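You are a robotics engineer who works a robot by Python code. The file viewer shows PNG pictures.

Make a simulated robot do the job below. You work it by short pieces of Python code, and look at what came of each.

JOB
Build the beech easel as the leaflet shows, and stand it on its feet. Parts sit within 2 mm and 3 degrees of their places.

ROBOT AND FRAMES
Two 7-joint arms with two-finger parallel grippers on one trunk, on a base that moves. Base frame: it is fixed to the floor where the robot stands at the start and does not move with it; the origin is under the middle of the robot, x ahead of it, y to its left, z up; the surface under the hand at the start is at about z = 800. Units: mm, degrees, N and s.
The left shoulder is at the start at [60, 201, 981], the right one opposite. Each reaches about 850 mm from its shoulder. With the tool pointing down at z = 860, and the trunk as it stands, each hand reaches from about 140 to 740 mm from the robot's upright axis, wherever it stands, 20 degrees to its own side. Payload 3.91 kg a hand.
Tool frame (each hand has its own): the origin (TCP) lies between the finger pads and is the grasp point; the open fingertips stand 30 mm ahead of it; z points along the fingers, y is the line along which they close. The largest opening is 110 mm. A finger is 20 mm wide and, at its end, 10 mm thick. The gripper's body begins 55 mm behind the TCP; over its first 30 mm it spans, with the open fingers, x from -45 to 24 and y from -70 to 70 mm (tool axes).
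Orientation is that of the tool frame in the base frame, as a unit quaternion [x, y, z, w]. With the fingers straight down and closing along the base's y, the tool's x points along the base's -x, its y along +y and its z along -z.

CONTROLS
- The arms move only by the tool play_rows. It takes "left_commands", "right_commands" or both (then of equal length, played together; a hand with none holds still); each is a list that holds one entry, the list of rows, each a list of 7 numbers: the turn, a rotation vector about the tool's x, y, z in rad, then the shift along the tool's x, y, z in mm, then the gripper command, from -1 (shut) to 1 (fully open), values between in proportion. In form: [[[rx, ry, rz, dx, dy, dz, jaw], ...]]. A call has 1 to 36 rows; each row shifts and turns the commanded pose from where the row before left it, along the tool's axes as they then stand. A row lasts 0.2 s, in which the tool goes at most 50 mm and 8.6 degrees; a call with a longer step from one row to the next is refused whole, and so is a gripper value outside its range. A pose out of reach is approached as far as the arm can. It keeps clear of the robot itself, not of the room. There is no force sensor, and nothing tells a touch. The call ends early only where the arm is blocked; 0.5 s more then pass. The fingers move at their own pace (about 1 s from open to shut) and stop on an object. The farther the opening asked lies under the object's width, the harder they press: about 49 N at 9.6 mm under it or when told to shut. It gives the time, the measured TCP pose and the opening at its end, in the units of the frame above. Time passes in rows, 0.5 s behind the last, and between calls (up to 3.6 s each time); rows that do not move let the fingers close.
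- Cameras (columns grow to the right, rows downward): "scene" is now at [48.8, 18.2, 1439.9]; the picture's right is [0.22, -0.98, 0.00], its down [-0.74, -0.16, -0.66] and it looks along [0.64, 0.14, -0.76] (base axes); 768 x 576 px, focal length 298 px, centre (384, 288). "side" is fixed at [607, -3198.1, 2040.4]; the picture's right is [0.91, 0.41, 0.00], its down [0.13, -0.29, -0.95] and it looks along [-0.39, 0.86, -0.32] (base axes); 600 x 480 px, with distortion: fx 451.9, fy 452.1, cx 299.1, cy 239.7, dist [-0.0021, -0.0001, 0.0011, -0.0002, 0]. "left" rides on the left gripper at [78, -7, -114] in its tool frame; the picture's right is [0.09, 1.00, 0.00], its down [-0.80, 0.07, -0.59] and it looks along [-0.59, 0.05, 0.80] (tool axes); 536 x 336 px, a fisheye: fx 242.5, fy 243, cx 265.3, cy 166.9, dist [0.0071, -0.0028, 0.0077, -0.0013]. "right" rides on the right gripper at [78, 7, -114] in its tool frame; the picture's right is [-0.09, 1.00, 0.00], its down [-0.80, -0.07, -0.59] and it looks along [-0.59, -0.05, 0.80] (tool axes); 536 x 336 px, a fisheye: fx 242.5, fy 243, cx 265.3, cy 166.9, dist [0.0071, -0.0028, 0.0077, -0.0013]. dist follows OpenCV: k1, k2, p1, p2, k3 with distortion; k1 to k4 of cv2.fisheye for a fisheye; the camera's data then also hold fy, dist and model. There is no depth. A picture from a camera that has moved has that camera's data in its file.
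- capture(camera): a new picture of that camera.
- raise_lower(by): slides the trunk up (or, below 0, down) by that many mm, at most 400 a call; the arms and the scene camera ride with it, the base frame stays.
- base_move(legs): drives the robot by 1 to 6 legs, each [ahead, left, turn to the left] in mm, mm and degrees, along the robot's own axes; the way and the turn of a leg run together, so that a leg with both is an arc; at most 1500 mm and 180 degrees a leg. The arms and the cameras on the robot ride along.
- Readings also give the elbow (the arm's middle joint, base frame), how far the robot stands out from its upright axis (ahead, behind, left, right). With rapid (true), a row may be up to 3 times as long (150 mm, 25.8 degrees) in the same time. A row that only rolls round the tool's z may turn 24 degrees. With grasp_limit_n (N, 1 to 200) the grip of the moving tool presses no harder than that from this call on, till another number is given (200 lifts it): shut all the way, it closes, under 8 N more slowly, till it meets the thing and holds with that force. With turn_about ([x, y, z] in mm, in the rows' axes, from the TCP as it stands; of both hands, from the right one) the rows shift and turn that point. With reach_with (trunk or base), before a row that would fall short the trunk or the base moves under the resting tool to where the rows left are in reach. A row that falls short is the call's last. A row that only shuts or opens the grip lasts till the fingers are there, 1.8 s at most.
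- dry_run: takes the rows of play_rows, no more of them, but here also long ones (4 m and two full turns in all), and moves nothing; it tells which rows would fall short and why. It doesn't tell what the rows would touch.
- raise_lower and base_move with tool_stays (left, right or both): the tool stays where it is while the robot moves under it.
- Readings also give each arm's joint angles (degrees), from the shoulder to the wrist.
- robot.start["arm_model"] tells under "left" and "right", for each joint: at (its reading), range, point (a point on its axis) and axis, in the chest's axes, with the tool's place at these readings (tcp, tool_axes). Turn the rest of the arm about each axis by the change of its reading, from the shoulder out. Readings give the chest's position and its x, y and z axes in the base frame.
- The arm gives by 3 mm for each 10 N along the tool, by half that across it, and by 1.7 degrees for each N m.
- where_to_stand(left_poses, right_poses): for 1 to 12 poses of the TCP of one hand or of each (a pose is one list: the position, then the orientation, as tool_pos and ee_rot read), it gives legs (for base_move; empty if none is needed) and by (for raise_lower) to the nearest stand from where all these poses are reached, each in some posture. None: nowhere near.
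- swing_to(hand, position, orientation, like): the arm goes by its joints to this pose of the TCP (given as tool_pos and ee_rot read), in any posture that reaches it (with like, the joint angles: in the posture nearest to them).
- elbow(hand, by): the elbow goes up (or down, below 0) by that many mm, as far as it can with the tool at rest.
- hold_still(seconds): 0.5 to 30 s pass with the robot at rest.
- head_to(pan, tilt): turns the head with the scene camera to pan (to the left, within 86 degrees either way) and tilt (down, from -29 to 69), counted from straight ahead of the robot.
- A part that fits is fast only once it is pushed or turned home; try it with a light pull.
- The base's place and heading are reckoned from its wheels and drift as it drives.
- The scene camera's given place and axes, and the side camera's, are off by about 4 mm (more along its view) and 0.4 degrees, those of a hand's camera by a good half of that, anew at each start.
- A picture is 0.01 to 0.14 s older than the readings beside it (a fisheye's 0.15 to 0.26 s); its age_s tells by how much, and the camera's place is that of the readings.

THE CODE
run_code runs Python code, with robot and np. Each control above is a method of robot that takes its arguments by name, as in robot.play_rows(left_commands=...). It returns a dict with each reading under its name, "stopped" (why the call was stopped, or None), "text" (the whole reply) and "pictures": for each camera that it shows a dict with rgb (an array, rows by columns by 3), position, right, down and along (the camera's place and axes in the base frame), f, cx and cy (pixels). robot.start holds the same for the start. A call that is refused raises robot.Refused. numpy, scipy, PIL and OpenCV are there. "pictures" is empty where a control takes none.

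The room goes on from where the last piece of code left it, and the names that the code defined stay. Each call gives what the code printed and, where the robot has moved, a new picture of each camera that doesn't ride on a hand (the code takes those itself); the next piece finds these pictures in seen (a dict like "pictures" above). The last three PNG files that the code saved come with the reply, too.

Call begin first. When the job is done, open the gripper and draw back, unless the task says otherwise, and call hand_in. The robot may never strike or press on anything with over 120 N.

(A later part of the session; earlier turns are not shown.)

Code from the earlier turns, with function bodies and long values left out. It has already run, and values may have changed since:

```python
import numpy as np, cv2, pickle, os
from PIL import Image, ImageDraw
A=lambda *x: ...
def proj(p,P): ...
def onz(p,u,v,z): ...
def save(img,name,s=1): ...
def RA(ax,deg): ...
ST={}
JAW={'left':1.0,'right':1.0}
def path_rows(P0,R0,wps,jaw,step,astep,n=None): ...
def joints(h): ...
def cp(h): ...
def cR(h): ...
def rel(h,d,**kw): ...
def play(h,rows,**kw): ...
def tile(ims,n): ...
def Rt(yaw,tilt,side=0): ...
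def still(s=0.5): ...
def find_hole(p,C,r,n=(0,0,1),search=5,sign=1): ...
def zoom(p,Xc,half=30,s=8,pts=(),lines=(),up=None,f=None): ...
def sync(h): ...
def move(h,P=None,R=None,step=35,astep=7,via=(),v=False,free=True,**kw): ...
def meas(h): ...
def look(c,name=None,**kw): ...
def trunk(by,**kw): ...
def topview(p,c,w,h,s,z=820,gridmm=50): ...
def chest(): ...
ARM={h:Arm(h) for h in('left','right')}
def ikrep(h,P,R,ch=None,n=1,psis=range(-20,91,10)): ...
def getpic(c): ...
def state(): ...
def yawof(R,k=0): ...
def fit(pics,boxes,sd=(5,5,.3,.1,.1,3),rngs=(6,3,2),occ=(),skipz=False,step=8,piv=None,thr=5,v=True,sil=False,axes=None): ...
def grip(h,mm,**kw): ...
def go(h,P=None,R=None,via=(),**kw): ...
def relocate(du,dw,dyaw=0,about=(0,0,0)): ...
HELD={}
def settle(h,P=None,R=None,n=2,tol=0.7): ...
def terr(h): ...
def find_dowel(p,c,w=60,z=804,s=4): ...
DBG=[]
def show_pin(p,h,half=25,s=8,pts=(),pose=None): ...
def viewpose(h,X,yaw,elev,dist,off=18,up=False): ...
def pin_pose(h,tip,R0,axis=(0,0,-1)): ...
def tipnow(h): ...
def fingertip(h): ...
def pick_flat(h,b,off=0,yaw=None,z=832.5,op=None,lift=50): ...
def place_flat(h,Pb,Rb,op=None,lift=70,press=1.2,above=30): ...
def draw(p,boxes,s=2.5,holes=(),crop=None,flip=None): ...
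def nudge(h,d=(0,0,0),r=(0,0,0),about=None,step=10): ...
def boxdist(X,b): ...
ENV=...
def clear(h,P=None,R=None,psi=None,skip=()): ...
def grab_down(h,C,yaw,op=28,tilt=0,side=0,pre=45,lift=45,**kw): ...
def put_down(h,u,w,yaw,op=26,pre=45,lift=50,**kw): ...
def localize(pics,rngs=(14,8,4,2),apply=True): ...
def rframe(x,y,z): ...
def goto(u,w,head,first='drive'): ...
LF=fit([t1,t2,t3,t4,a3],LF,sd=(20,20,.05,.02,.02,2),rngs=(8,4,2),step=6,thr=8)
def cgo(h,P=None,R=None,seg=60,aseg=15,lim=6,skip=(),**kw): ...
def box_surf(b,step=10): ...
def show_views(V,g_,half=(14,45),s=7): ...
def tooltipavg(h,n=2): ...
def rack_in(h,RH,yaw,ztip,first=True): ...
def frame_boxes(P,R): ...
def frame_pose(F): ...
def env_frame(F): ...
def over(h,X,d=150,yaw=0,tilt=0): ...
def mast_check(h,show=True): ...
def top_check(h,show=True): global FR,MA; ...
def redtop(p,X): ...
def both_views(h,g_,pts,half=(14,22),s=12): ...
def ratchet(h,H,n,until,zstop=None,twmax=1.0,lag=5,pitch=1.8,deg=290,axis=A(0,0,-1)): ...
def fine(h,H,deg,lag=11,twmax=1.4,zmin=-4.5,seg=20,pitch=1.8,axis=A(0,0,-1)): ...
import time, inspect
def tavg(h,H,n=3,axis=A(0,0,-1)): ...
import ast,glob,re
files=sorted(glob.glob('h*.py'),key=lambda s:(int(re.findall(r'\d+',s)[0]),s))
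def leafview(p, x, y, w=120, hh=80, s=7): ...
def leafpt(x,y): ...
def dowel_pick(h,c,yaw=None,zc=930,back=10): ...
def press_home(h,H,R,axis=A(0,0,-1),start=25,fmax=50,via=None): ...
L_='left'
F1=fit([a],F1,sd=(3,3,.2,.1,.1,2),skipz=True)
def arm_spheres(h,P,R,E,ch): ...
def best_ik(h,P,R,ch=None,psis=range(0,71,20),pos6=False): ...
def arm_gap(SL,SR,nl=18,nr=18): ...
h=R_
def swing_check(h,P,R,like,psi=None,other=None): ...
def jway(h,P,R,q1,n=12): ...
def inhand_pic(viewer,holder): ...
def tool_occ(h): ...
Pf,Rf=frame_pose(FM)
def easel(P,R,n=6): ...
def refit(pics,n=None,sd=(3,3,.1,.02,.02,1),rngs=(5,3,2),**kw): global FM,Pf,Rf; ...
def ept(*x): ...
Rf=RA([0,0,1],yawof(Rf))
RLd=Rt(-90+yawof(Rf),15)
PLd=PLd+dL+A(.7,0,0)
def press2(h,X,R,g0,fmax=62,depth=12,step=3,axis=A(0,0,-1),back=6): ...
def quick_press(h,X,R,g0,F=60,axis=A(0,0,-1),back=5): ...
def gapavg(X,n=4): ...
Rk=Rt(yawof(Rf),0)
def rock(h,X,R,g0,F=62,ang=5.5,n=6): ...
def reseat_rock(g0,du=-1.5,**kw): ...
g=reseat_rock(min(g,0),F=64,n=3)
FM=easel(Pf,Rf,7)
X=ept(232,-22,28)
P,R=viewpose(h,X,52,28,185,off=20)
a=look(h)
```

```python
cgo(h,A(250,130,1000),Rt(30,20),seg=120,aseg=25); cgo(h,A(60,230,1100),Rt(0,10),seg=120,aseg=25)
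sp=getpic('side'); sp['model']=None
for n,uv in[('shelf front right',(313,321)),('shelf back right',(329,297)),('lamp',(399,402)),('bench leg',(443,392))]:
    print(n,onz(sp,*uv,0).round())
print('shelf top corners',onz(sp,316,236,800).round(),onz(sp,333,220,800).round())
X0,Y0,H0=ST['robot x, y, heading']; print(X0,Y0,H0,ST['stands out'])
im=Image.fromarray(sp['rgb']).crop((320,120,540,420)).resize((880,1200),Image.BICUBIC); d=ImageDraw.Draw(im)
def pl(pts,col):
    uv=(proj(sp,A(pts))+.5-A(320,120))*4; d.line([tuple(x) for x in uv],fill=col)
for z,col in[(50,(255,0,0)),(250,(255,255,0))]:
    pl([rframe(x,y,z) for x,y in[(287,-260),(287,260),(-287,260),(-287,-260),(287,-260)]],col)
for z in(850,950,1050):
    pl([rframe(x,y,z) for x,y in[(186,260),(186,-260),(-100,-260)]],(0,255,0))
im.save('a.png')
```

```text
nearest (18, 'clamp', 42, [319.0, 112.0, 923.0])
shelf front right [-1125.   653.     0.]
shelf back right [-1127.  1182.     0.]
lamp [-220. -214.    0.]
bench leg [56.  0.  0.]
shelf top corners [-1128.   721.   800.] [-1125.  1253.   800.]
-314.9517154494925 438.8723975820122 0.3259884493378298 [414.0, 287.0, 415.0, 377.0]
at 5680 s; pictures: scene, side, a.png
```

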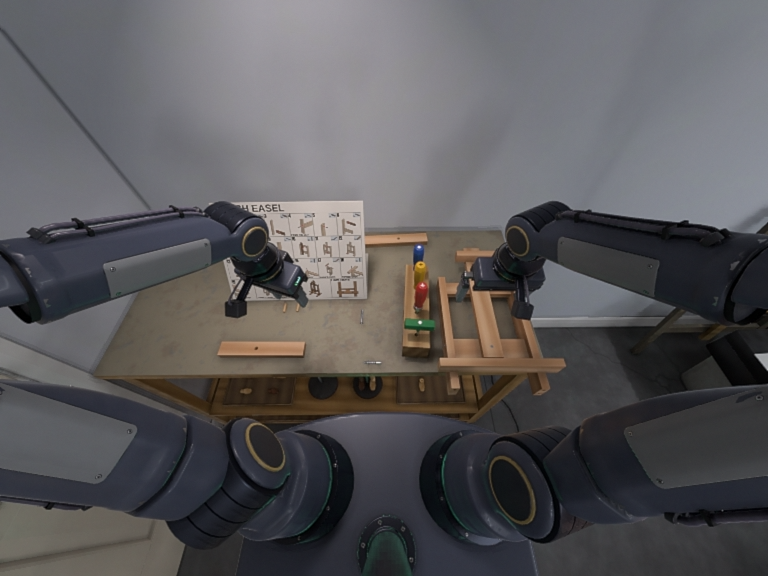

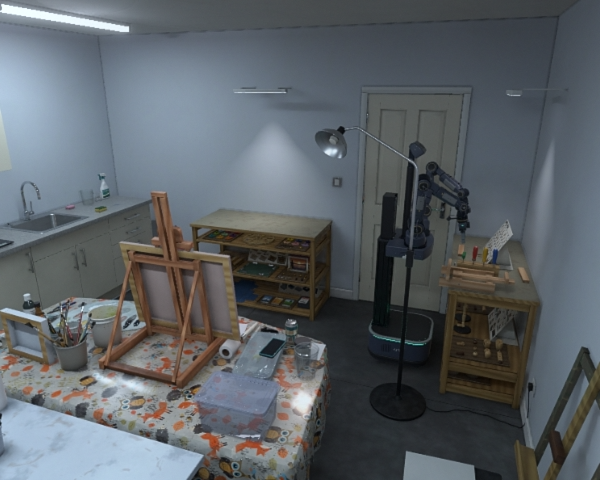

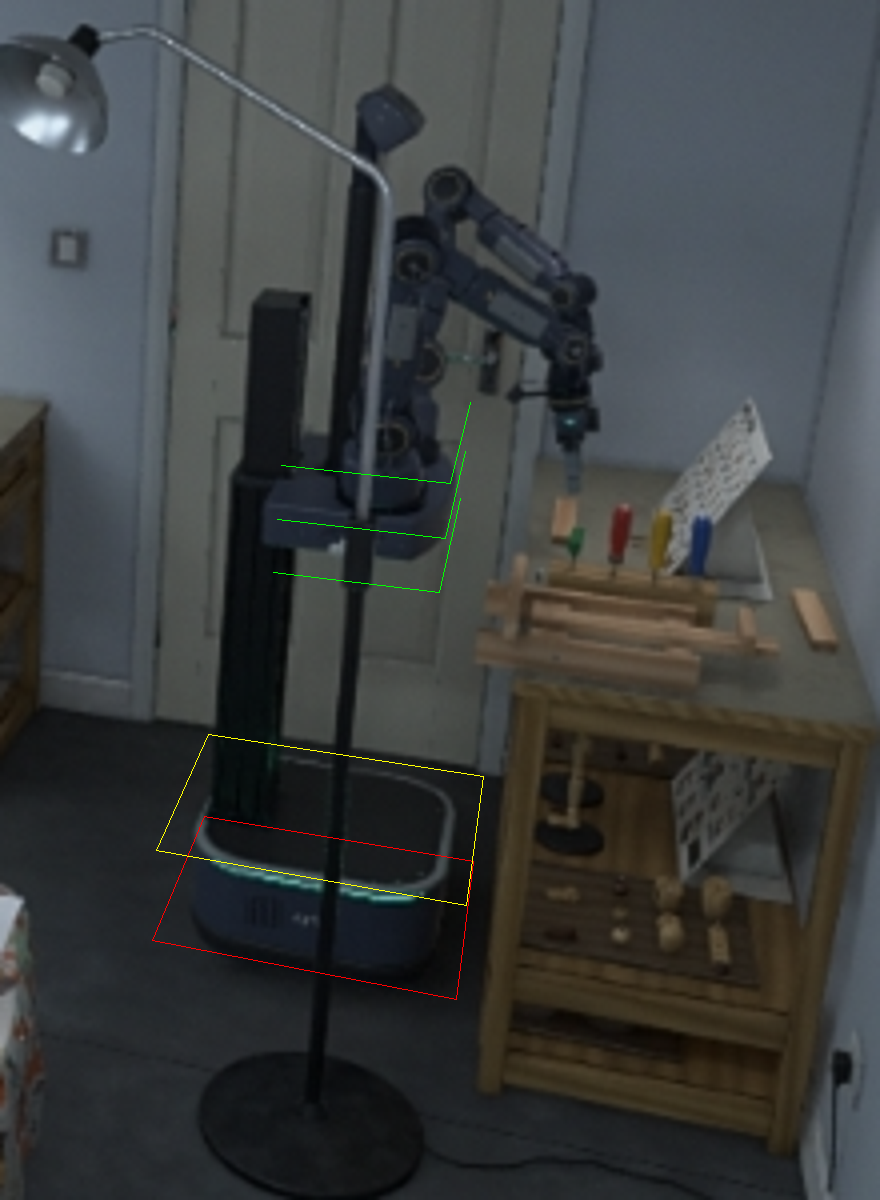

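```python
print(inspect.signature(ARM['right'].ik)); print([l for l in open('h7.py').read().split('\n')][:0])
for fn in files:
    s=open(fn).read()
    if 'class Arm' in s: t=ast.parse(s); cls=[ast.get_source_segment(s,n) for n in t.body if isinstance(n,ast.ClassDef)]
print(cls[0]); C,Rc=chest(); print(C,Rc.round(3),ARM['right'].S)
```

```text
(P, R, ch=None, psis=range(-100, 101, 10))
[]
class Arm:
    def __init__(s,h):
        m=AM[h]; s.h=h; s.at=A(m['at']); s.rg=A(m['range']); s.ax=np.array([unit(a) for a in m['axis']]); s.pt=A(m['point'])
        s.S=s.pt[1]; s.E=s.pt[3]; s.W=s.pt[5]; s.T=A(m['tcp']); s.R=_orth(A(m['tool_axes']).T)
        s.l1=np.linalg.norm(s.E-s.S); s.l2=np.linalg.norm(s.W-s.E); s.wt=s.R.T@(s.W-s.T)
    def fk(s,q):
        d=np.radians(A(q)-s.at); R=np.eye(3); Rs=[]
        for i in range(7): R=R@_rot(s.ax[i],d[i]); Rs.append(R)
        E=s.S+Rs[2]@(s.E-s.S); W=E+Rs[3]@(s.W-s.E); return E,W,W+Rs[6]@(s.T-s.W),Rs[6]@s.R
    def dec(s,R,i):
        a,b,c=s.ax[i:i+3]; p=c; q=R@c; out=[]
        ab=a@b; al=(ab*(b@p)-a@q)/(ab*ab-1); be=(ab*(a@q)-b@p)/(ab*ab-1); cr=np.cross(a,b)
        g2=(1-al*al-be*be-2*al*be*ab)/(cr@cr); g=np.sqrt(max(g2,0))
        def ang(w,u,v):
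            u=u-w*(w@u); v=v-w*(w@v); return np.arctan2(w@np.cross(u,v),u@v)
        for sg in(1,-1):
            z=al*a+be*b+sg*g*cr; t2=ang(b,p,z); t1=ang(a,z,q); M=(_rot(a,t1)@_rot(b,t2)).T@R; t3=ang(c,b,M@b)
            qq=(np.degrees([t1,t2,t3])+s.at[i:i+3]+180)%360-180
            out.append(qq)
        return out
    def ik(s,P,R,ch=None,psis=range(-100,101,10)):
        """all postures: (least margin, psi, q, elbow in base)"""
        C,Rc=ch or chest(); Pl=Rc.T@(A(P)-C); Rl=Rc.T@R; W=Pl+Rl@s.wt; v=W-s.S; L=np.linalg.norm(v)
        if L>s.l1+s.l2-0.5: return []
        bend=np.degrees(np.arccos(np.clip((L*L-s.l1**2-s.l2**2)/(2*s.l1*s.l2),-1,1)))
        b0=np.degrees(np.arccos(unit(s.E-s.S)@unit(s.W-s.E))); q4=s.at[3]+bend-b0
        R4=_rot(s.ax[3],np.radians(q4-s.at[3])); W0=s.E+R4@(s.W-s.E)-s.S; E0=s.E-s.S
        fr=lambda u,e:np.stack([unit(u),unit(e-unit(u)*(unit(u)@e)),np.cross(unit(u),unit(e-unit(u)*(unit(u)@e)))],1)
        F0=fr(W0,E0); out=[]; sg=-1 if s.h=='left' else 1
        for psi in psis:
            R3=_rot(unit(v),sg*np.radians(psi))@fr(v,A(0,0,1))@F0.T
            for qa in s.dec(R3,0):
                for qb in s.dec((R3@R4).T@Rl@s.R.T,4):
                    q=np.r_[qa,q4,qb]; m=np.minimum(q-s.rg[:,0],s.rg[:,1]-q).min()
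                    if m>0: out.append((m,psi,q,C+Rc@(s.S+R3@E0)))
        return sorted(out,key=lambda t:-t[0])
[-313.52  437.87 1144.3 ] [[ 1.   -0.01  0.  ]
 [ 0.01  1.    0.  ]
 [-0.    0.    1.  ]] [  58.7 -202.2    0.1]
at 5680 s; pictures: none, as the robot has not moved
```

```python
src=r'''
def stand_ch(ur,wr,hd,zc): return A(ur,wr,zc),RA([0,0,1],hd)
def chest_boxes(ch):
    C,Rc=ch; return [[C,Rc,A(-130,-300,-225),A(150,300,-120)],[C,Rc,A(-130,-200,-225),A(190,200,-120)],[C,Rc,A(-290,-90,-1000),A(-120,90,200)],[C,Rc,A(-90,-40,-120),A(0,40,600)]]
def eval_pose(h,P,R,ch,psis,free7=False,sweep=False):
    best=None
    for t in ARM[h].ik(P,R,ch,psis):
        q=t[2]; rg=ARM[h].rg
        if abs(q[2])>120: continue
        m=np.minimum(q-rg[:,0],rg[:,1]-q); m=m[:6].min() if free7 else m.min()
        if sweep: m=min(m,abs(q[5])*1.5)
        S=arm_spheres(h,P,R,t[3],ch)[4:]
        if sweep: S=np.r_[S,[[*(P+R@A(0,0,-120)),110]]]
        c=min((boxdist(S[:,:3],b)-S[:,3]).min() for b in chest_boxes(ch))
        sc=min(m,c*0.8+10)
        if best is None or sc>best[0]: best=(sc,m,c,t[1],q,t[3])
    return best
'''
open('h36.py','w').write(src); exec(compile(src,'h36.py','exec'))
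t0=time.time(); res=[]
wA,wB=254,34
EB=easel(A(114,144,828),np.eye(3),9); Xe=np.concatenate([box_surf(b,30) for b in EB]+[box_surf(ENV[n],30) for n in('key','tools','rack')])
for hd in(-30,-45,-60,-75,-90):
  for ur in(-340,-410):
    for wr in(440,520,600,680):
      for zc in(1142,1040):
        ch=stand_ch(ur,wr,hd,zc); ce=min(boxdist(Xe,b).min() for b in chest_boxes(ch))
        if ce<25: continue
        sc=[]
        for w in(wA,wB):
            r=[eval_pose('right',A(-225,w,813),Rt(0,90),ch,(20,50,80),True,True),eval_pose('right',A(-88,w,828),Rt(0,90),ch,(20,50,80),True),
               eval_pose('left',A(132,w,862),Rt(0,0),ch,(0,30))]
            sc.append([-9 if x is None else round(x[0]) for x in r])
        k=eval_pose('right',A(81,360,1030),Rt(0,0),ch,(0,30),True)
        res.append((min(sc[0]),min(sc[1]),hd,ur,wr,zc,sc,-9 if k is None else round(k[0]),round(ce)))
print(time.time()-t0,len(res))
for key,n in[(lambda r:-min(r[0],r[1]),'both'),(lambda r:-min(r[0],r[7]),'A+key'),(lambda r:-min(r[1],r[7]),'B+key'),(lambda r:-r[1],'B')]:
    print(n)
    for r in sorted(res,key=key)[:6]: print('  ',r)
```

```text
6.269718170166016 78
both
   (35, 33, -75, -340, 600, 1040, [[35, 37, 55], [40, 33, 33]], 12, 145)
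   (33, 21, -90, -340, 600, 1040, [[38, 33, 47], [30, 21, 51]], -9, 101)
   (18, 20, -60, -410, 520, 1142, [[18, 18, 64], [31, 25, 20]], 14, 190)
   (16, 22, -75, -340, 520, 1142, [[19, 16, 43], [28, 22, 55]], 37, 89)
   (21, 16, -75, -340, 600, 1142, [[25, 21, 56], [24, 16, 30]], 32, 149)
   (15, 16, -75, -410, 520, 1142, [[16, 15, 55], [24, 16, 48]], -9, 146)
A+key
   (34, -9, -45, -340, 680, 1142, [[38, 34, 36], [35, 32, -9]], 49, 284)
   (33, -9, -45, -340, 680, 1040, [[33, 38, 43], [46, 46, -9]], 34, 282)
   (29, -9, -60, -340, 680, 1142, [[33, 29, 50], [27, 20, -9]], 40, 250)
   (26, -9, -45, -410, 600, 1142, [[28, 26, 45], [37, 32, -9]], 39, 277)
   (25, -9, -30, -410, 600, 1142, [[26, 30, 25], [39, 40, -9]], 49, 262)
   (25, -9, -60, -340, 600, 1142, [[29, 25, 60], [33, 28, -9]], 44, 186)
B+key
   (1, 32, -45, -340, 440, 1142, [[1, 8, 51], [37, 32, 40]], 50, 114)
   (5, 30, -45, -410, 440, 1142, [[5, 13, 63], [34, 31, 30]], 38, 164)
   (11, 30, -60, -340, 520, 1142, [[11, 18, 53], [35, 30, 41]], 45, 140)
   (-48, 43, -60, -340, 520, 1040, [[-48, 21, 51], [46, 45, 43]], 30, 132)
   (-76, 36, -60, -340, 440, 1040, [[-76, -30, 39], [36, 41, 59]], 29, 80)
   (4, 28, -60, -340, 440, 1142, [[4, 10, 40], [33, 28, 53]], 44, 86)
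B
   (-48, 43, -60, -340, 520, 1040, [[-48, 21, 51], [46, 45, 43]], 30, 132)
   (-75, 40, -60, -410, 440, 1040, [[-75, -6, 51], [40, 41, 53]], -9, 121)
   (-76, 39, -75, -340, 440, 1040, [[-76, -29, 31], [41, 39, 66]], 21, 41)
   (-25, 38, -75, -340, 520, 1040, [[-25, 30, 42], [42, 38, 56]], 20, 79)
   (-76, 36, -60, -340, 440, 1040, [[-76, -30, 39], [36, 41, 59]], 29, 80)
   (-73, 34, -75, -410, 440, 1040, [[-73, -14, 43], [40, 34, 60]], -9, 97)
at 5680 s; pictures: none, as the robot has not moved
```

```python
grip(h,76); X=ept(17,-0.8,19); R=Rt(yawof(Rf),0); P=A(X[0],X[1],866)
cgo(h,P+A(0,0,75),R,seg=120,aseg=25); go(h,P+A(0,0,32),R); settle(h,n=1); go(h,P,R,step=10); grip(h,58); grip(h,0)
P0,R0=meas(h); rel(h,(0,0,4),free=False); rel(h,(0,-18,0),step=5,free=False); rel(h,(0,0,-4),step=2,free=False); still(); P1,R1=meas(h); print(P1-P0)
grip(h,76); rel(h,(0,0,60),free=False); Pf=Pf+(P1-P0)*A(1,1,0); FM=easel(Pf,Rf,7); env_frame(FM)
cgo(h,A(70,170,1060),Rt(0,5),seg=120); grip(h,110); a=look(h); refit([a],7); save(draw(a,FM,2),'a.png')
cgo(h,A(60,230,1100),Rt(0,10),seg=120)
goto(-316,520,0); a=look(L_); b=look(h); localize([a,b]); a=look(L_); b=look(h); refit([b],7)
save(tile([topview(a,(130,640),440,260,2.4,z=804),topview(b,(130,640),440,260,2.4,z=804)],1),'b.png')
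```

```text
right opening 75.6 err [ 1.   -0.55 -0.5 ]
right opening 57.3 err [-1.19 -1.75 -0.5 ]
right opening 51.4 err [-1.36 -1.34 -0.6 ]
right cmd [131.15 160.9  870.  ] err [ 0.2  -0.65 -4.8 ] [0.24 0.22 0.07] open 51.4
right cmd [131.15 142.9  870.  ] err [-0.96 -1.31 -3.7 ] [0.35 0.1  0.19] open 51.4
[  0.28 -18.33   0.1 ]
right opening 75.4 err [-0.32 -0.76 -0.6 ]
right opening 109.4 err [ 0.09 -0.07 -1.4 ]
fit d [-1.37 -0.7  -0.21 -0.01  0.02  0.36] n 339 med px 0.20 sd [0.1  0.06 0.11 0.02 0.02 0.03] -> P [113.51 252.73 827.79] yaw 0.13
easel [113.76 142.73 828.  ] yaw 0.13
base [-315.55  521.33    0.13] None [413.0, 287.0, 415.0, 378.0]
fit d [-0.94  1.67 -0.01 -0.   -0.    0.33] n 214 med px 0.22 sd [0.13 0.19 0.05 0.02 0.02 0.05] -> P [305.82 714.87 935.58] yaw -88.67
fit d [-0.49  0.14 -0.51 -0.02  0.03 -0.37] n 422 med px 0.25 sd [0.11 0.09 0.16 0.02 0.03 0.04] -> P [113.02 252.87 827.49] yaw -0.24
easel [112.56 142.87 828.  ] yaw -0.24
at 5703 s; pictures: scene, side, a.png, b.png
```

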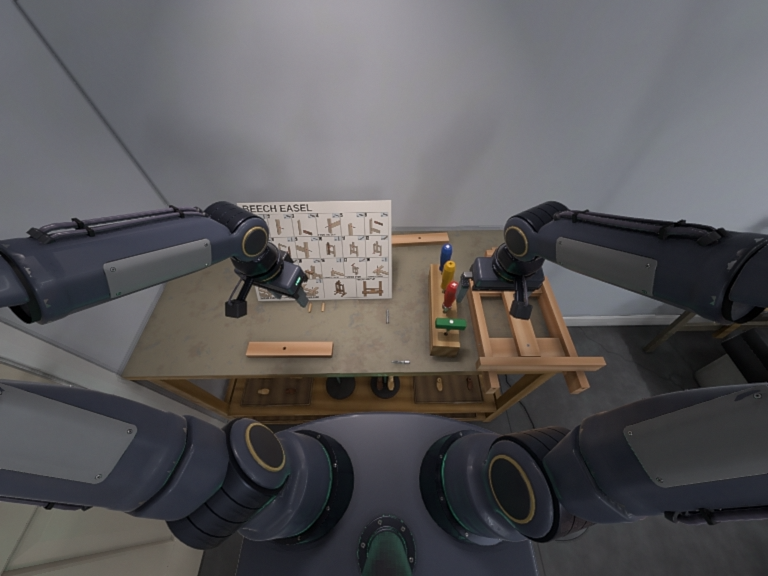

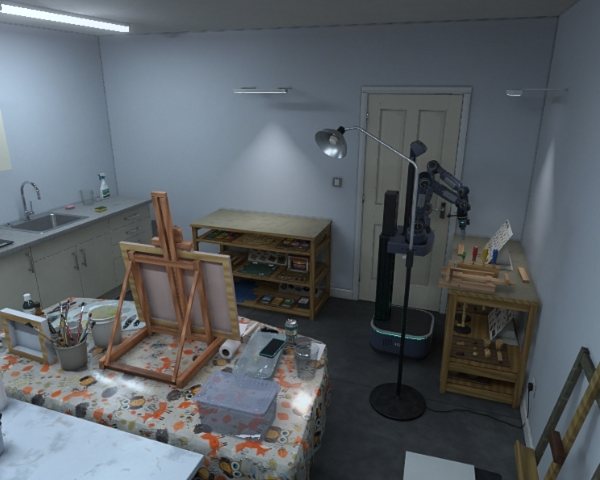

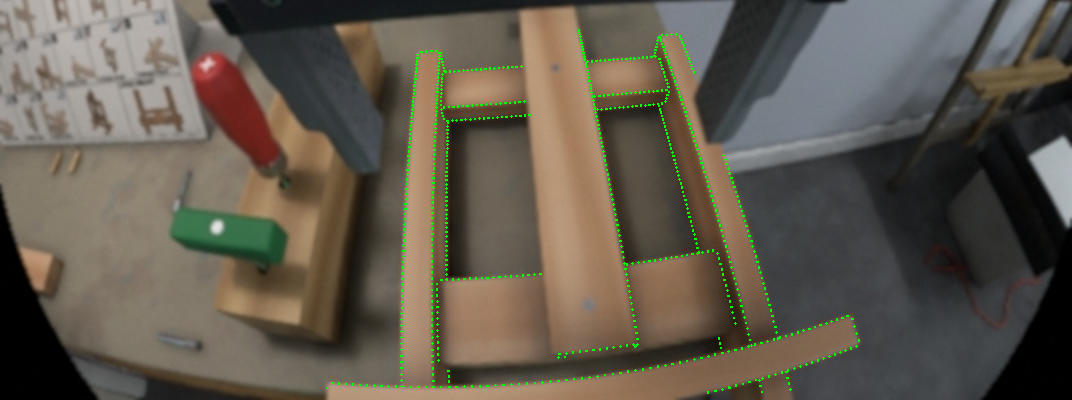

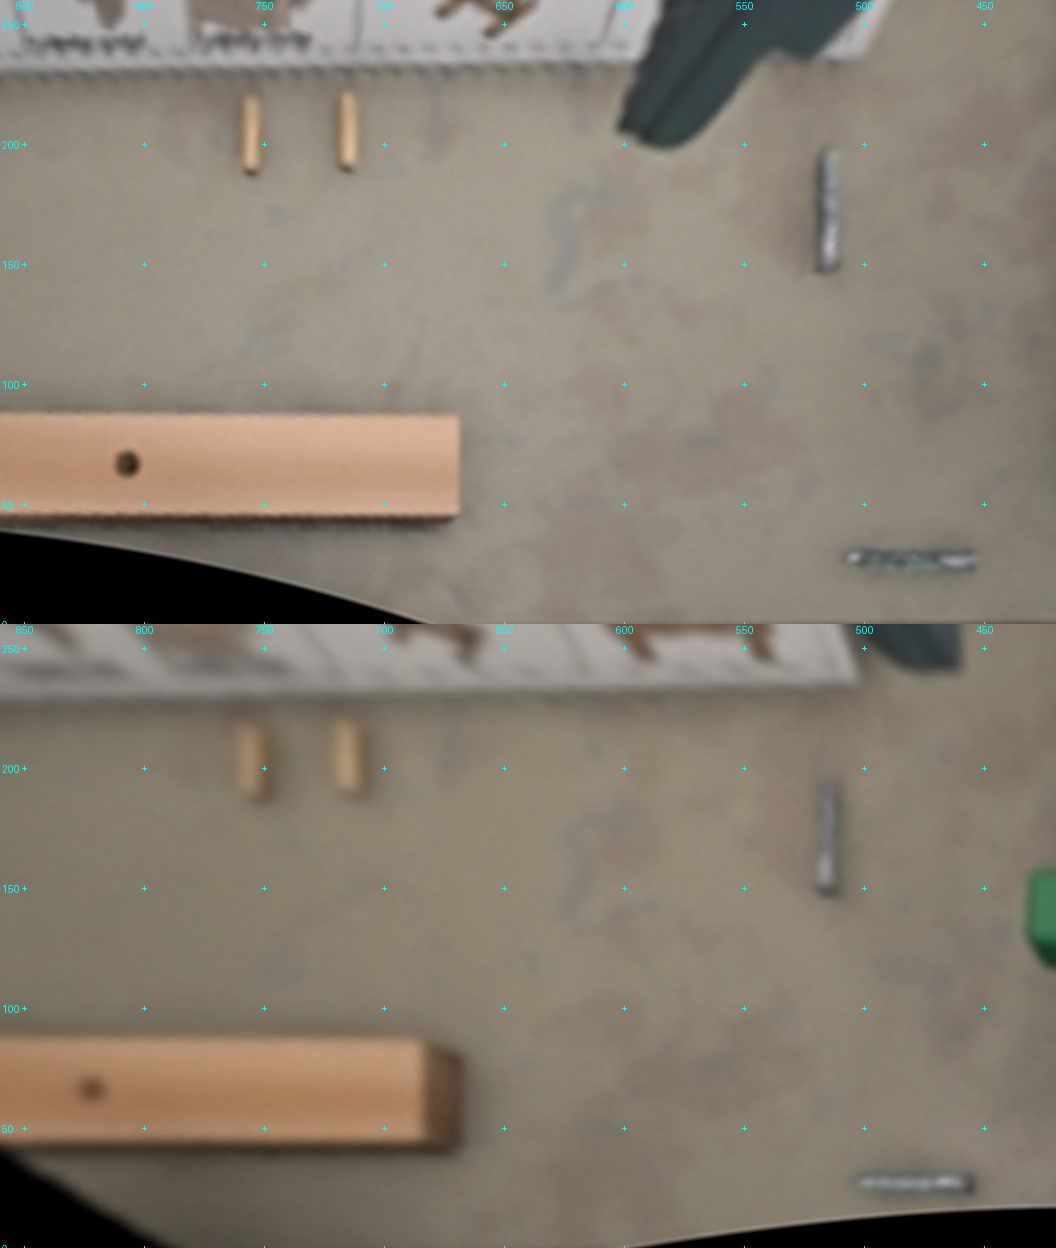

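```python
kw=dict(seg=120,aseg=25)
cgo(h,A(40,200,1100),Rt(0,10),**kw)
cgo(L_,A(40,540,1000),Rt(40,0),**kw); cgo(L_,A(28,500,930),Rt(90,-12),**kw); a=look(L_)
ims=[topview(a,(28,480),90,60,6,z=804,gridmm=10)]
grab_down(L_,A(27.5,478,804),90,op=30,tilt=-12,pre=40,lift=60); assert ST['left_opening']>3
cgo(L_,A(120,556,930),Rt(0,-12),**kw); put_down(L_,170,557,0,pre=25)
cgo(L_,A(170,740,900),Rt(0,0),**kw); a=look(L_); ims.append(topview(a,(200,735),90,60,6,z=804,gridmm=10))
C,d,L=find_dowel(a,(203,755),w=56)
grab_down(L_,C,np.degrees(np.arctan2(d[1],d[0])),op=28,pre=30,lift=40); assert ST['left_opening']>3
put_down(L_,198,602,0,pre=30)
cgo(L_,A(150,600,930),Rt(0,10),**kw); a=look(L_); ims.append(topview(a,(185,560),140,100,4,z=804,gridmm=20))
save(tile(ims,3),'a.png')
```

```text
left opening 30.5 err [ 0.61  1.26 -0.6 ]
left opening 5.3 err [-0.64 -0.1   0.78]
down err [-0.7   0.39  0.48] opening 5.3 5.3
left opening 11.3 err [-0.37  0.35 -0.02]
left opening 26.2 err [-0.47  0.26 -0.32]
dowel [203.52 756.03 804.  ] yaw 1.7 L 31.1 W 8.1
left opening 28.3 err [-1.09  1.27  0.4 ]
nearest (18, 'leaflet', 42, [204.0, 756.0, 841.0])
left opening 6.0 err [ 0.25 -0.05  0.9 ]
down err [ 0.53 -0.69  1.44] opening 6.0 6.0
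left opening 11.3 err [ 1.27 -1.05 -0.6 ]
left opening 25.8 err [0.71 0.7  0.1 ]
at 5756 s; pictures: scene, side, a.png
```

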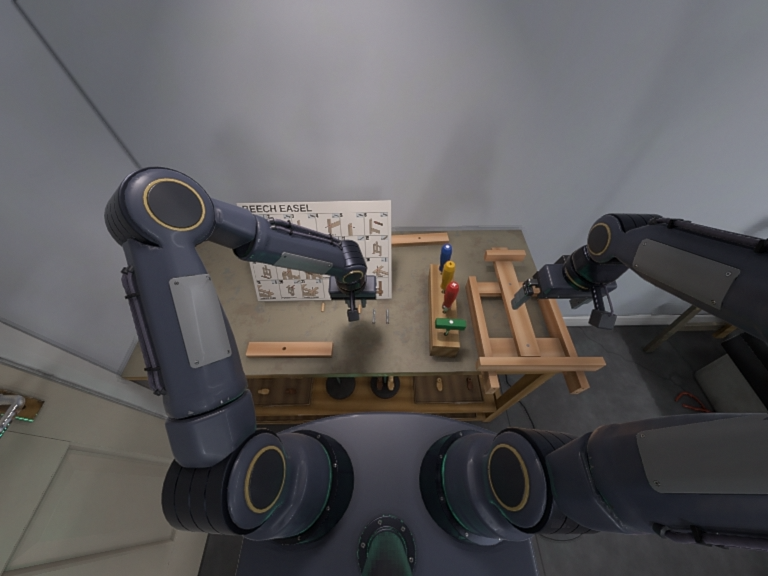

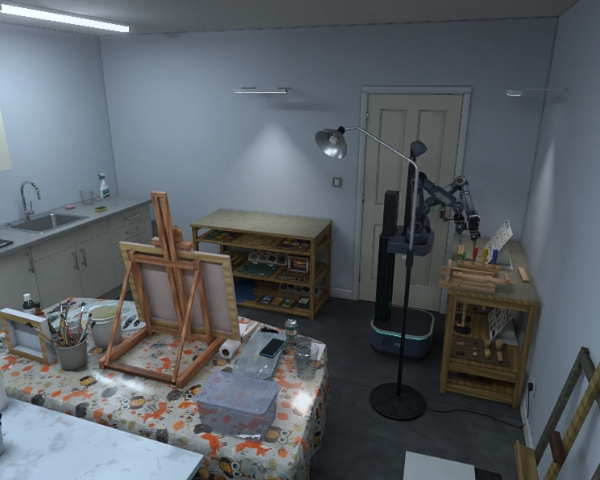

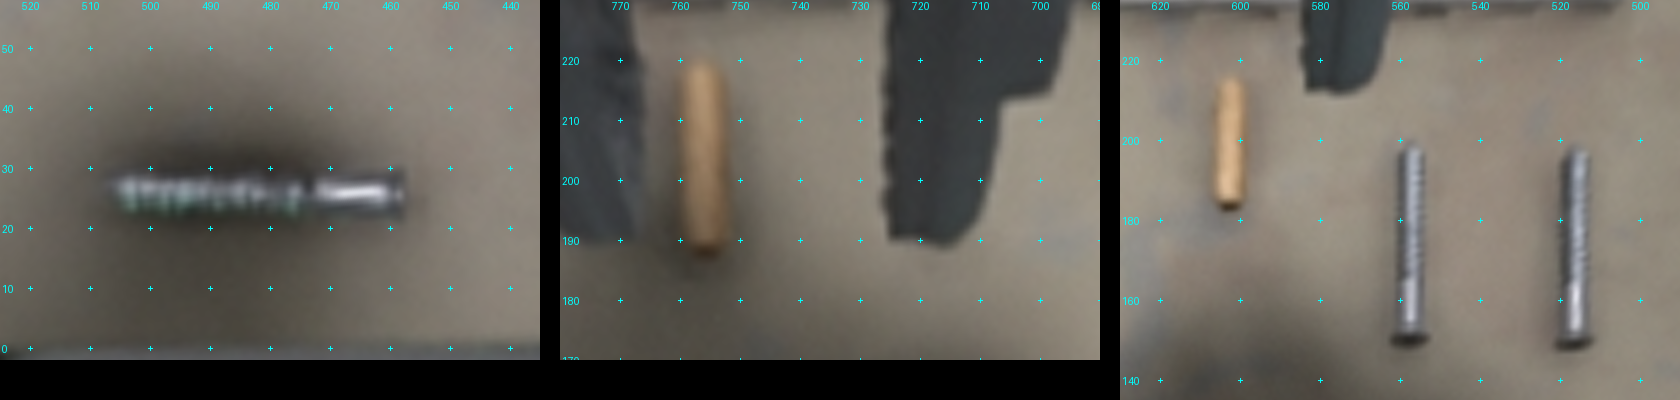

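```python
chA=stand_ch(-345,660,-52,1090)
def rep(h,P,R,ch,psis=(0,25,50,75,100)):
    for psi in psis:
        L=[t for t in ARM[h].ik(P,R,ch,[psi]) if abs(t[2][2])<125]
        print('    ',psi,' | '.join('m%.0f %s'%(t[0],t[2].round().astype(int)) for t in L[:2]),L[0][3].round() if L else '')
for n,P,R in[('pin',A(-85,253,870),Rt(0,45)),('foot camdown',A(-88,253,828),Rt(0,90)),('key',A(-225,253,813),Rt(0,90)),('pick foot',A(62,590,832),Rt(-90,0)),('pick screw',A(135,516,828),Rt(0,45))]:
    print(n); rep('right',P,R,chA)
print('hold'); rep('left',A(132,253,862),Rt(0,0),chA,(0,25,50))
```

```text
pin
     0 m36 [-23  54 -25 116 -59 -35  19] | m11 [ -23   54  -25  116  121   35 -161] [-289.  312. 1316.]
     25 m36 [  2  50   6 116 -43 -18 -12] | m4 [  2  50   6 116 137  18 168] [-375.  233. 1290.]
     50 m36 [  26   57   34  116   30  -14 -100] | m14 [  26   57   34  116 -150   14   80] [-453.  177. 1220.]
     75 m36 [  42   72   56  116 -122   31   38] | m30 [  42   72   56  116   58  -31 -142] [-508.  155. 1117.]
     100 m28 [  51   90   72  116 -120   50   21] | m13 [  51   90   72  116   60  -50 -159] [-530.  169. 1001.]
foot camdown
     0 m21 [ -1  82 -20 106 -54 -94  -6] [-269.  220. 1137.]
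     25 m39 [ 18  79  -1 106 -67 -76 -16] | m8 [ 18  79  -1 106 113  76 164] [-366.  168. 1119.]
     50 m36 [ 37  82  19 106 -79 -57 -23] | m15 [ 37  82  19 106 101  57 157] [-464.  152. 1069.]
     75 m28 [ 54  90  36 106 -91 -36 -25] | m17 [ 54  90  36 106  89  36 155] [-545.  174.  995.]
     100 m14 [  67  104   51  106 -115  -16  -15] | m7 [ 67 104  51 106  65  16 165] [-593.  231.  911.]
key
     0 m22 [ 26  77 -18 112 -81 -93 -18] | m10 [ 26  77 -18 112  99  93 162] [-414.  156. 1109.]
     25 m40 [ 47  75   2 112 -94 -71 -19] | m11 [ 47  75   2 112  86  71 161] [-529.  157. 1093.]
     50 m39 [  66   79   22  112 -110  -50  -14] | m6 [ 66  79  22 112  70  51 166] [-628.  195. 1047.]
     75 m28 [  83   89   39  112 -136  -32    3] [-694.  263.  979.]
     100 m14 [  97  104   53  112   -7   25 -133] [-713.  349.  904.]
pick foot
     0 m36 [-65  82  -9  67   0  49 101] [-171.  546. 1240.]
     25 m36 [-52  82  14  67 -32  53 118] | m16 [-52  82  14  67 148 -53 -62] [-158.  471. 1224.]
     50 m30 [-40  88  36  67 122 -63 -50] | m30 [-40  88  36  67 -58  63 130] [-151.  410. 1177.]
     75 m20 [-31  98  57  67  99 -77 -45] | m20 [-31  98  57  67 -81  77 135] [-151.  373. 1108.]
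     100 m8 [-26 110  77  67  79 -91 -45] | m8 [ -26  110   77   67 -101   91  135] [-158.  369. 1031.]
pick screw
     0 m38 [-59  80 -11  87   9 -15  -7] [-167.  507. 1242.]
     25 m38 [-42  80  10  87  40 -23 -58] | m24 [ -42   80   10   87 -140   23  122] [-167.  413. 1222.]
     50 m32 [-27  86  31  87  46 -35 -84] | m30 [ -27   86   31   87 -134   35   96] [-177.  336. 1166.]
     75 m21 [ -15   97   50   87   43  -48 -103] | m21 [ -15   97   50   87 -137   48   77] [-195.  290. 1083.]
     100 m7 [  -6  111   67   87   35  -59 -120] | m7 [  -6  111   67   87 -145   59   60] [-219.  285.  990.]
hold
     0 m50 [-17  68 -21  61   0  56  60] [   2.  476. 1242.]
     25 m52 [ -4  66   6  61 -29  59  75] | m13 [  -4   66    6   61  151  -59 -105] [  61.  512. 1226.]
     50 m47 [  9  70  32  61 -56  68  85] | m40 [  9  70  32  61 124 -68 -95] [ 109.  542. 1183.]
at 5756 s; pictures: none, as the robot has not moved
```

```python
grip(L_,64); cgo(L_,A(70,780,920),Rt(90,0),**kw); a=look(L_); F1=fit([a],F1,sd=(4,4,.1,.05,.05,2),skipz=True)
del ENV['foot1']; pick_flat(L_,F1,yaw=90,lift=25)
F1=place_flat(L_,A(62,600,810),RA([0,0,1],90),op=64,above=22); HELD[L_]=None; ENV['foot1']=F1
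cgo(L_,A(70,900,1070),Rt(0,10),**kw)
cgo(h,A(130,380,1100),Rt(0,20),**kw); cgo(h,A(150,630,1060),Rt(0,35),seg=90)
a,a2=dowel_pick(h,(204,715)); save(tile([DBG[-1],show_pin(a2,h)],2),'a.png'); state()
```

```text
left opening 64.0 err [ 0.58  0.48 -0.8 ]
fit d [ 0.06 -0.07  0.02 -0.    0.   -0.24] n 46 med px 0.11 sd [0.08 4.   0.1  0.05 0.05 0.08] -> P [ 62.93 790.34 810.02] yaw 89.59
left opening 39.3 err [-0.65 -1.95  1.7 ]
in hand [-0.72 -0.   24.72] y was 0.13
left cmd [ 62.   599.37 833.52] err [ 0.17 -4.46 -0.12] [-0.05 -0.23 -0.05] open 39.3
placed [ 62.47 597.67 808.99] [ 0.44 -2.32  0.19]
left opening 64.5 err [-0.04 -2.03  0.78]
right opening 40.2 err [-1.29  0.12  2.3 ]
dowel [207.27 715.93 804.  ] yaw -0.0 L 33.6 W 8.0
clear [(12, 'foot1', 38), (20, 'leaflet', 46)]
right opening 27.8 err [ 0.2  -0.19  0.82]
down [-1.21  1.62 -0.58]
right opening 12.0 err [-1.8   0.99  0.42]
right opening 6.2 err [-1.98  1.21  0.42]
[array([-0.79,  0.  , 34.76]), array([-0.71,  0.  ,  0.71]), 30, 4]
opening 6.2
left [  68.11  897.98 1072.1 ] z [ 0.17  0.01 -0.99] x [-0.99 -0.   -0.17] op 64.5 q [ 34.4   7.   13.2 113.1 -23.7  45.2  -8.2] el [-221.54  861.63 1453.1 ]
right [183.08 716.18 850.8 ] z [ 0.7   0.   -0.71] x [-0.71 -0.   -0.7 ] op 6.2 q [-60.1  88.2 -18.4  75.8 -79.   29.4 127.3] el [ -87.71  590.88 1256.4 ]
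robot [-315.74  523.19   -0.21] chest z 1144.5999999999995 t 5805.8
at 5806 s; pictures: scene, side, a.png
```

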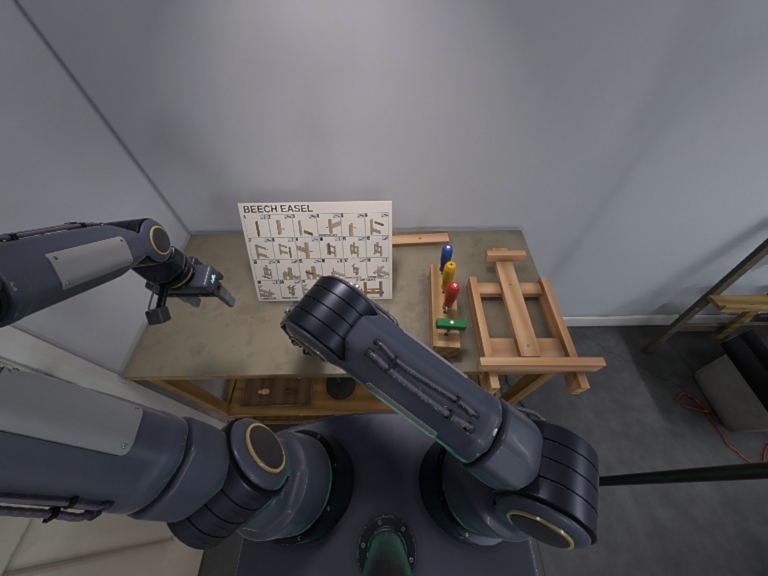

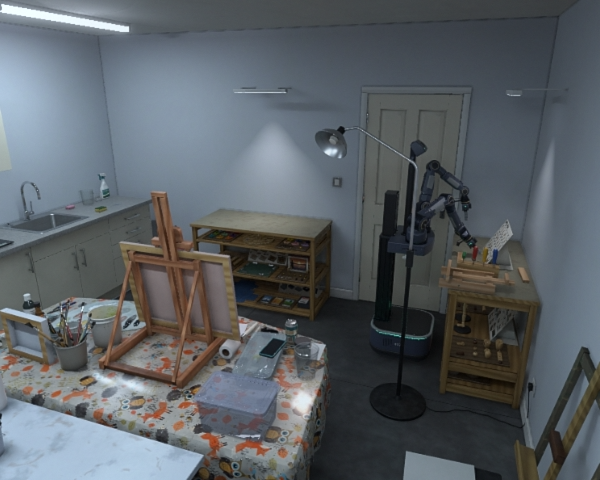

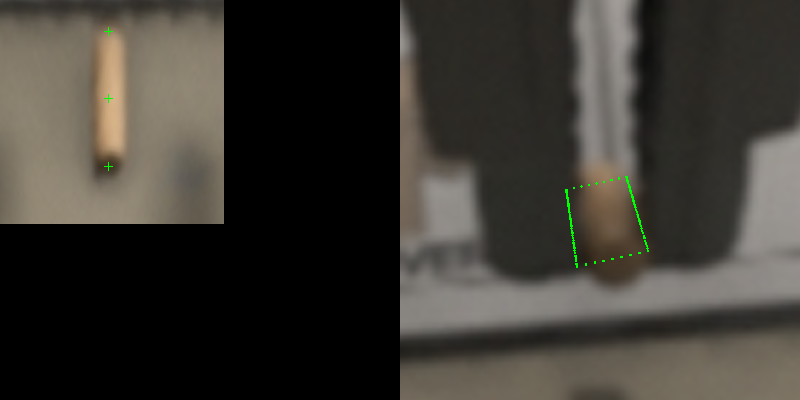

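```python
cgo(h,A(160,660,950),Rt(0,45)); cgo(h,A(140,560,1080),Rt(0,35),seg=90); cgo(h,rframe(390,-200,1110),Rt(20,20),**kw)
cgo(L_,rframe(390,200,1130),Rt(45,10),**kw)
goto(-350,660,-52); trunk(-50); state()
a=look(L_); b=look(h)
bb=fit([a],LF,sd=(20,20,.05,.02,.02,2),rngs=(14,8,4,2),step=6,thr=8)
bb2=fit([b],FM,sd=(20,20,.05,.02,.02,2),rngs=(14,8,4,2))
save(tile([draw(a,[bb],1.8),draw(b,bb2,1.8)],1),'a.png')
```

```text
base [-349.29  661.15  -51.41] None [441.0, 287.0, 395.0, 382.0]
chest [-350.01  662.31 1093.5 ] None
left [  48.05  483.17 1079.7 ] z [ 0.17 -0.02 -0.98] x [-0.98  0.11 -0.17] op 64.5 q [  7.9  10.1  27.3 113.1 -36.5  65.3  81. ] el [ -26.26  773.61 1404.1 ]
right [-263.43  232.38 1059.7 ] z [ 0.3  -0.18 -0.94] x [-0.8   0.49 -0.34] op 6.2 q [-11.3   1.8  -4.5 123.5 -22.7  39.1  -0.9] el [-552.38  414.85 1414.3 ]
robot [-349.29  661.15  -51.41] chest z 1093.4999999999995 t 5821.7
fit d [ 0.79  8.85  0.   -0.   -0.    0.32] n 99 med px 0.07 sd [0.17 0.42 0.05 0.02 0.02 0.08] -> P [307.55 722.05 935.59] yaw -88.68
fit d [ 2.01  7.39 -0.    0.    0.    0.32] n 146 med px 0.28 sd [0.23 0.19 0.05 0.02 0.02 0.09] -> P [115.03 260.27 828.  ] yaw 0.08
at 5823 s; pictures: scene, side, a.png
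```

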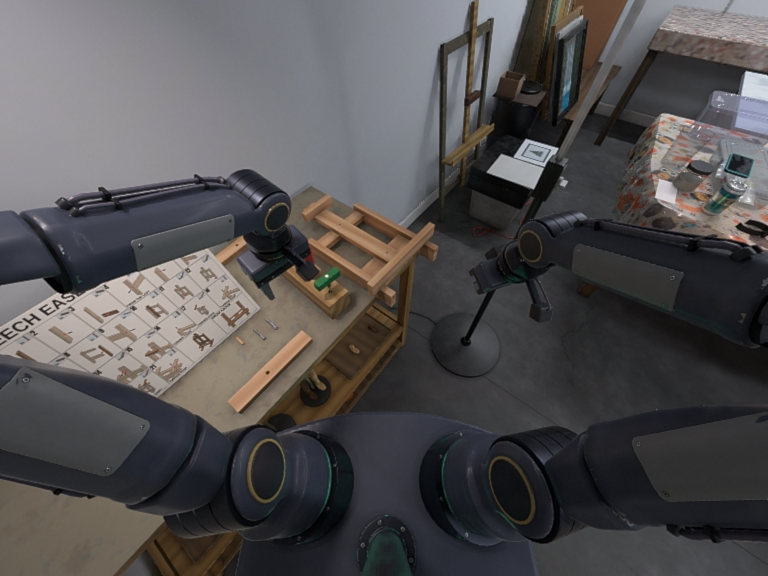

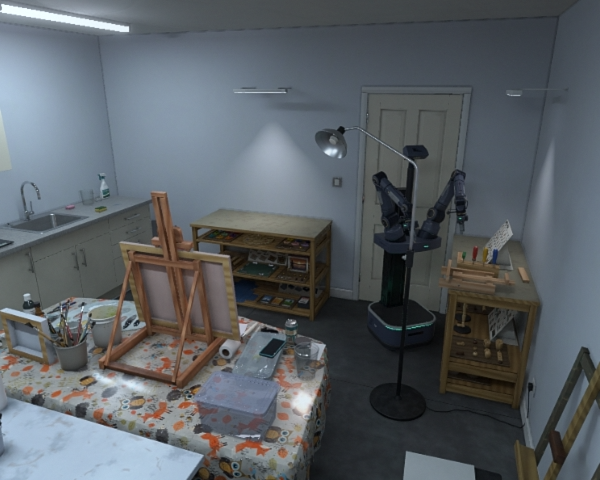

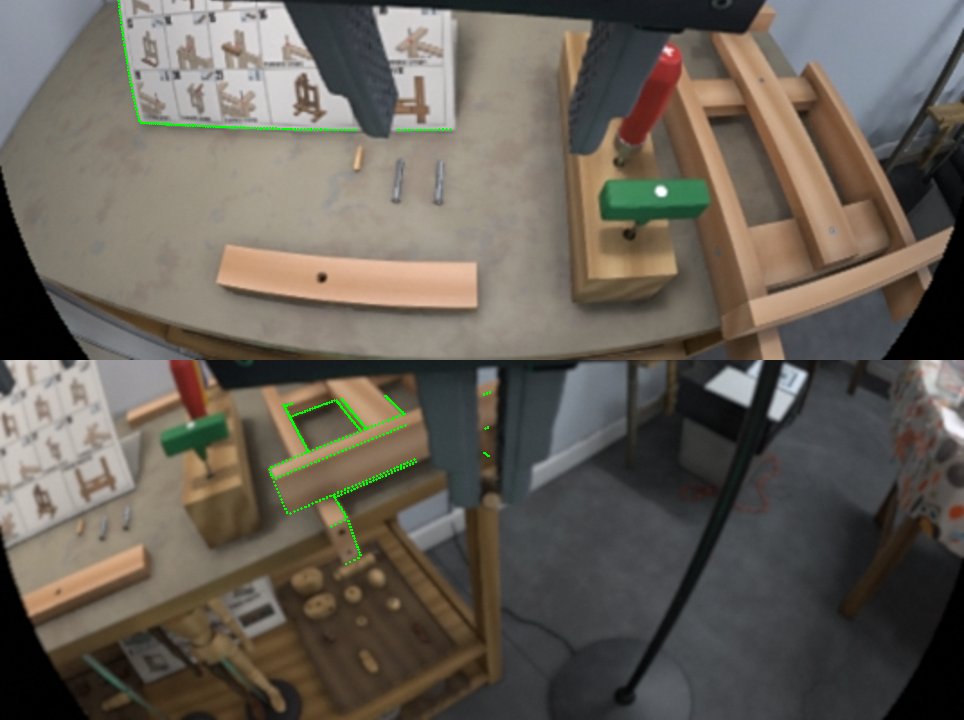

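```python
relocate(2.4,7.7,0.3,about=(113,253,0))
src=r'''
def hold_pose(side,z=862): return ept(20,110*side,z-828),Rt(yawof(Rf),0)
def holder_over(side,via=True):
    P,R=hold_pose(side)
    if abs(ST['left_opening']-46)>4: grip('left',46)
    cgo('left',A(P[0]-15,P[1],1065),R,seg=120,aseg=25); cgo('left',P+A(0,0,50),R,seg=80); settle('left',n=1); return look('left')
def holder_grip(side,a=None,pre=4):
    P,R=hold_pose(side)
    if a is not None:
        b=fit([a],FM,sd=(2,3,.1,.02,.02,1),rngs=(5,3,2)); Pq,Rq=frame_pose(b); Q=Pq+Rq@A(20,110*side,0); P=A(P[0],Q[1],P[2])
    go('left',P,R,step=12); settle('left',n=1); grip('left',25); grip('left',0); nudge('left',(0,0,-pre),step=2); print('holder',ST['left_opening'],terr('left'))
    HOLD.update(P=P,R=R,pre=pre)
def holder_off(park=True):
    P,R=HOLD['P'],HOLD['R']; Pm,Rm=meas('left'); play('left',path_rows(cp('left'),cR('left'),[(Pm,R)],JAW['left'],4,4)); grip('left',44)
    move('left',Pm+A(0,0,50),R,free=False,step=20); sync('left'); cgo('left',A(P[0]-15,P[1],1075),R,seg=90)
HOLD={}
'''
open('h37.py','w').write(src); exec(compile(src,'h37.py','exec'))
aL=holder_over(1); print(joints(L_),ST['left_elbow'],clear(L_))
EU_=Rf[:,0]; HD=ept(-170,110,15); HP=ept(-170,110,-15)
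P,R=pin_pose(h,HD+A(-40,0,26),Rt(0,45),EU_); print(P,ikrep(h,P,R))
cgo(h,A(-170,245,960),Rt(-10,40),seg=90); cgo(h,P,R); settle(h,n=1); a=look(h); print(joints(h),ST['right_elbow'])
b=fit([a],FM,sd=(3,3,1,.1,.1,1),rngs=(5,3,2),step=5)
hs=[]
for X,r in[(HD,4),(HP,2.5)]:
    f_=find_hole(a,X,r,n=EU_,search=5); hs.append(f_[0]); print(Rf.T@(f_[0]-Pf),f_[1:])
save(tile([draw(a,b,2,holes=hs),draw(aL,FM,2)],1),'a.png')
```

```text
left opening 46.6 err [-0.59 -0.26  0.16]
nearest (17, 'tools', 34, [132.0, 253.0, 922.0])
[  1.9  62.9  20.7  60.3 -41.5  68.   79. ] [  78.67  541.98 1233.9 ] [(17, 'tools', 34), (29, 'stileA', 46), (37, 'rack', 46)]
[-137.07  253.75  893.07] r m28 psi-20 [-38  57 -49 124 -63 -54  28] el[-253  373 1325]
[ 20.9  44.4  21.4 124.5 -23.6 -12.4 -41. ] [-460.78  210.94 1291.9 ]
fit d [ 0.07 -0.02  0.21 -0.01  0.05  0.35] n 190 med px 0.17 sd [0.58 0.41 0.27 0.06 0.08 0.14] -> P [113.09 252.85 828.21] yaw 0.11
[-170.    113.77   17.21] (4.041855525564736, np.float32(0.34918666))
[-170.    108.82  -14.57] (1.955652278217091, np.float32(0.6132971))
at 5836 s; pictures: scene, side, a.png
```

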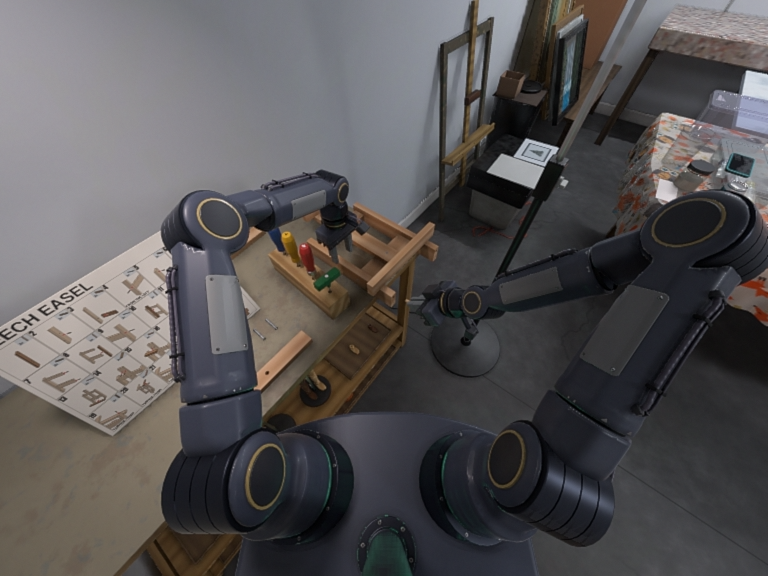

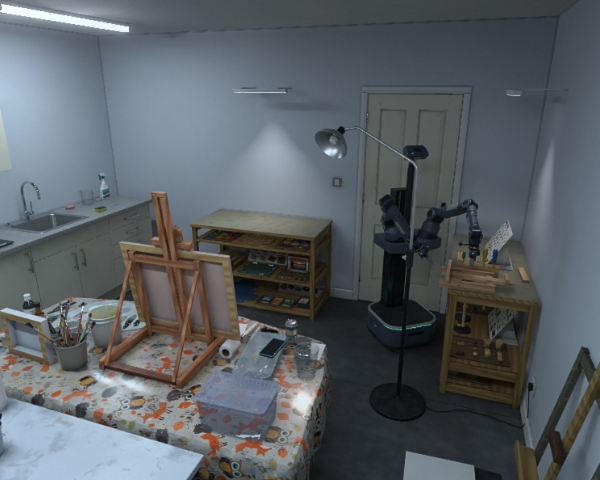

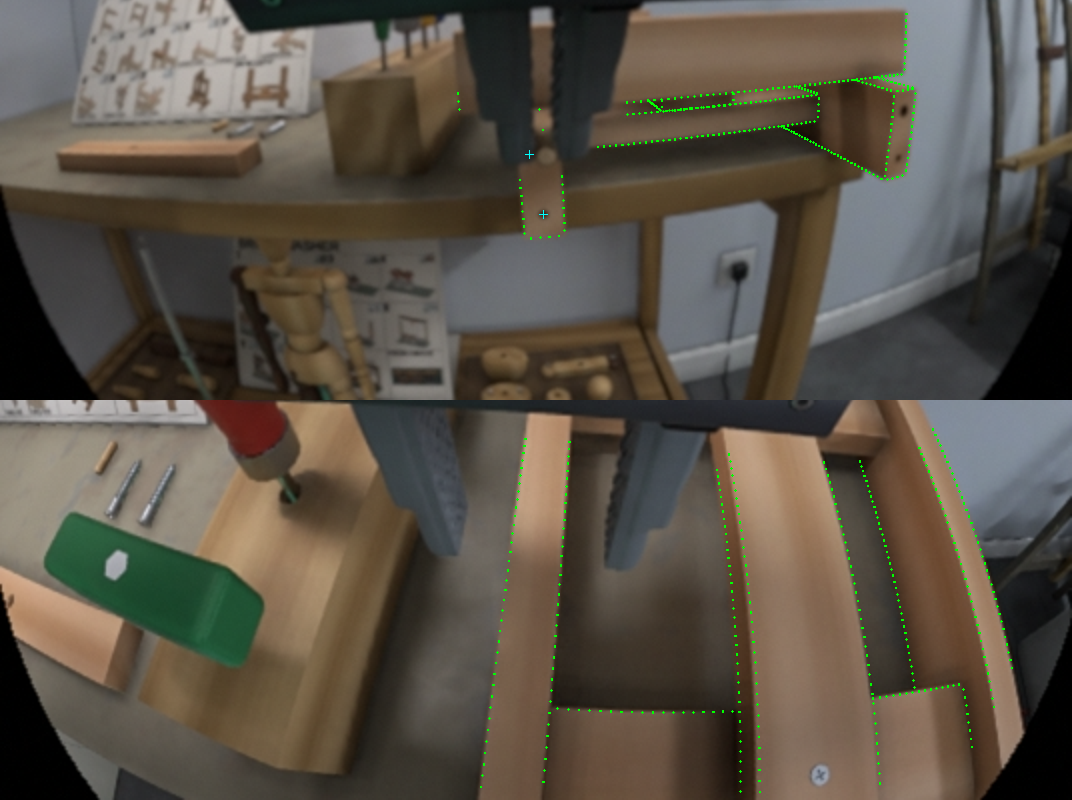

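```python
holder_grip(1,aL)
P,R=pin_pose(h,HD+A(-16,27,6),Rt(0,45),EU_); go(h,P,R); settle(h,n=1); a=look(h)
b=fit([a],FM,sd=(3,3,1,.1,.1,1),rngs=(4,2),step=5); Pq,Rq=frame_pose(b)
hs=[]
for x,r in[((-170,110,15),4),((-170,110,-15),2.5)]:
    f_=find_hole(a,Pq+Rq@A(x),r,n=EU_,search=4); hs.append(f_[0]); print(f_[0],Rq.T@(f_[0]-Pq),f_[1:])
save(tile([zoom(a,HD-A(0,-8,8),(35,35),8,pts=hs+[tipnow(h)])],1),'a.png')
```

```text
fit d [ 0.73  0.46 -0.45 -0.05 -0.   -0.03] n 159 med px 0.34 sd [0.14 0.06 0.12 0.03 0.02 0.05] -> P [113.75 253.33 827.55] yaw -0.27
left opening 25.3 err [0.74 0.02 0.7 ]
left opening 19.3 err [-0.68 -1.37  2.  ]
holder 19.3 (array([-0.41, -1.4 ,  6.44]), array([-0.08, -0.44,  0.25]))
fit d [-0.49  0.28  0.4   0.03  0.09  0.36] n 204 med px 0.22 sd [0.62 0.51 0.25 0.05 0.08 0.13] -> P [112.53 253.15 828.4 ] yaw 0.12
[-57.44 253.05 843.44] [-170.    110.26   14.78] (3.4522443926667665, np.float32(0.7770078))
[-57.49 252.63 813.45] [-170.    109.83  -15.21] (1.8748876717760317, np.float32(0.75086135))
at 5846 s; pictures: scene, side, a.png
```

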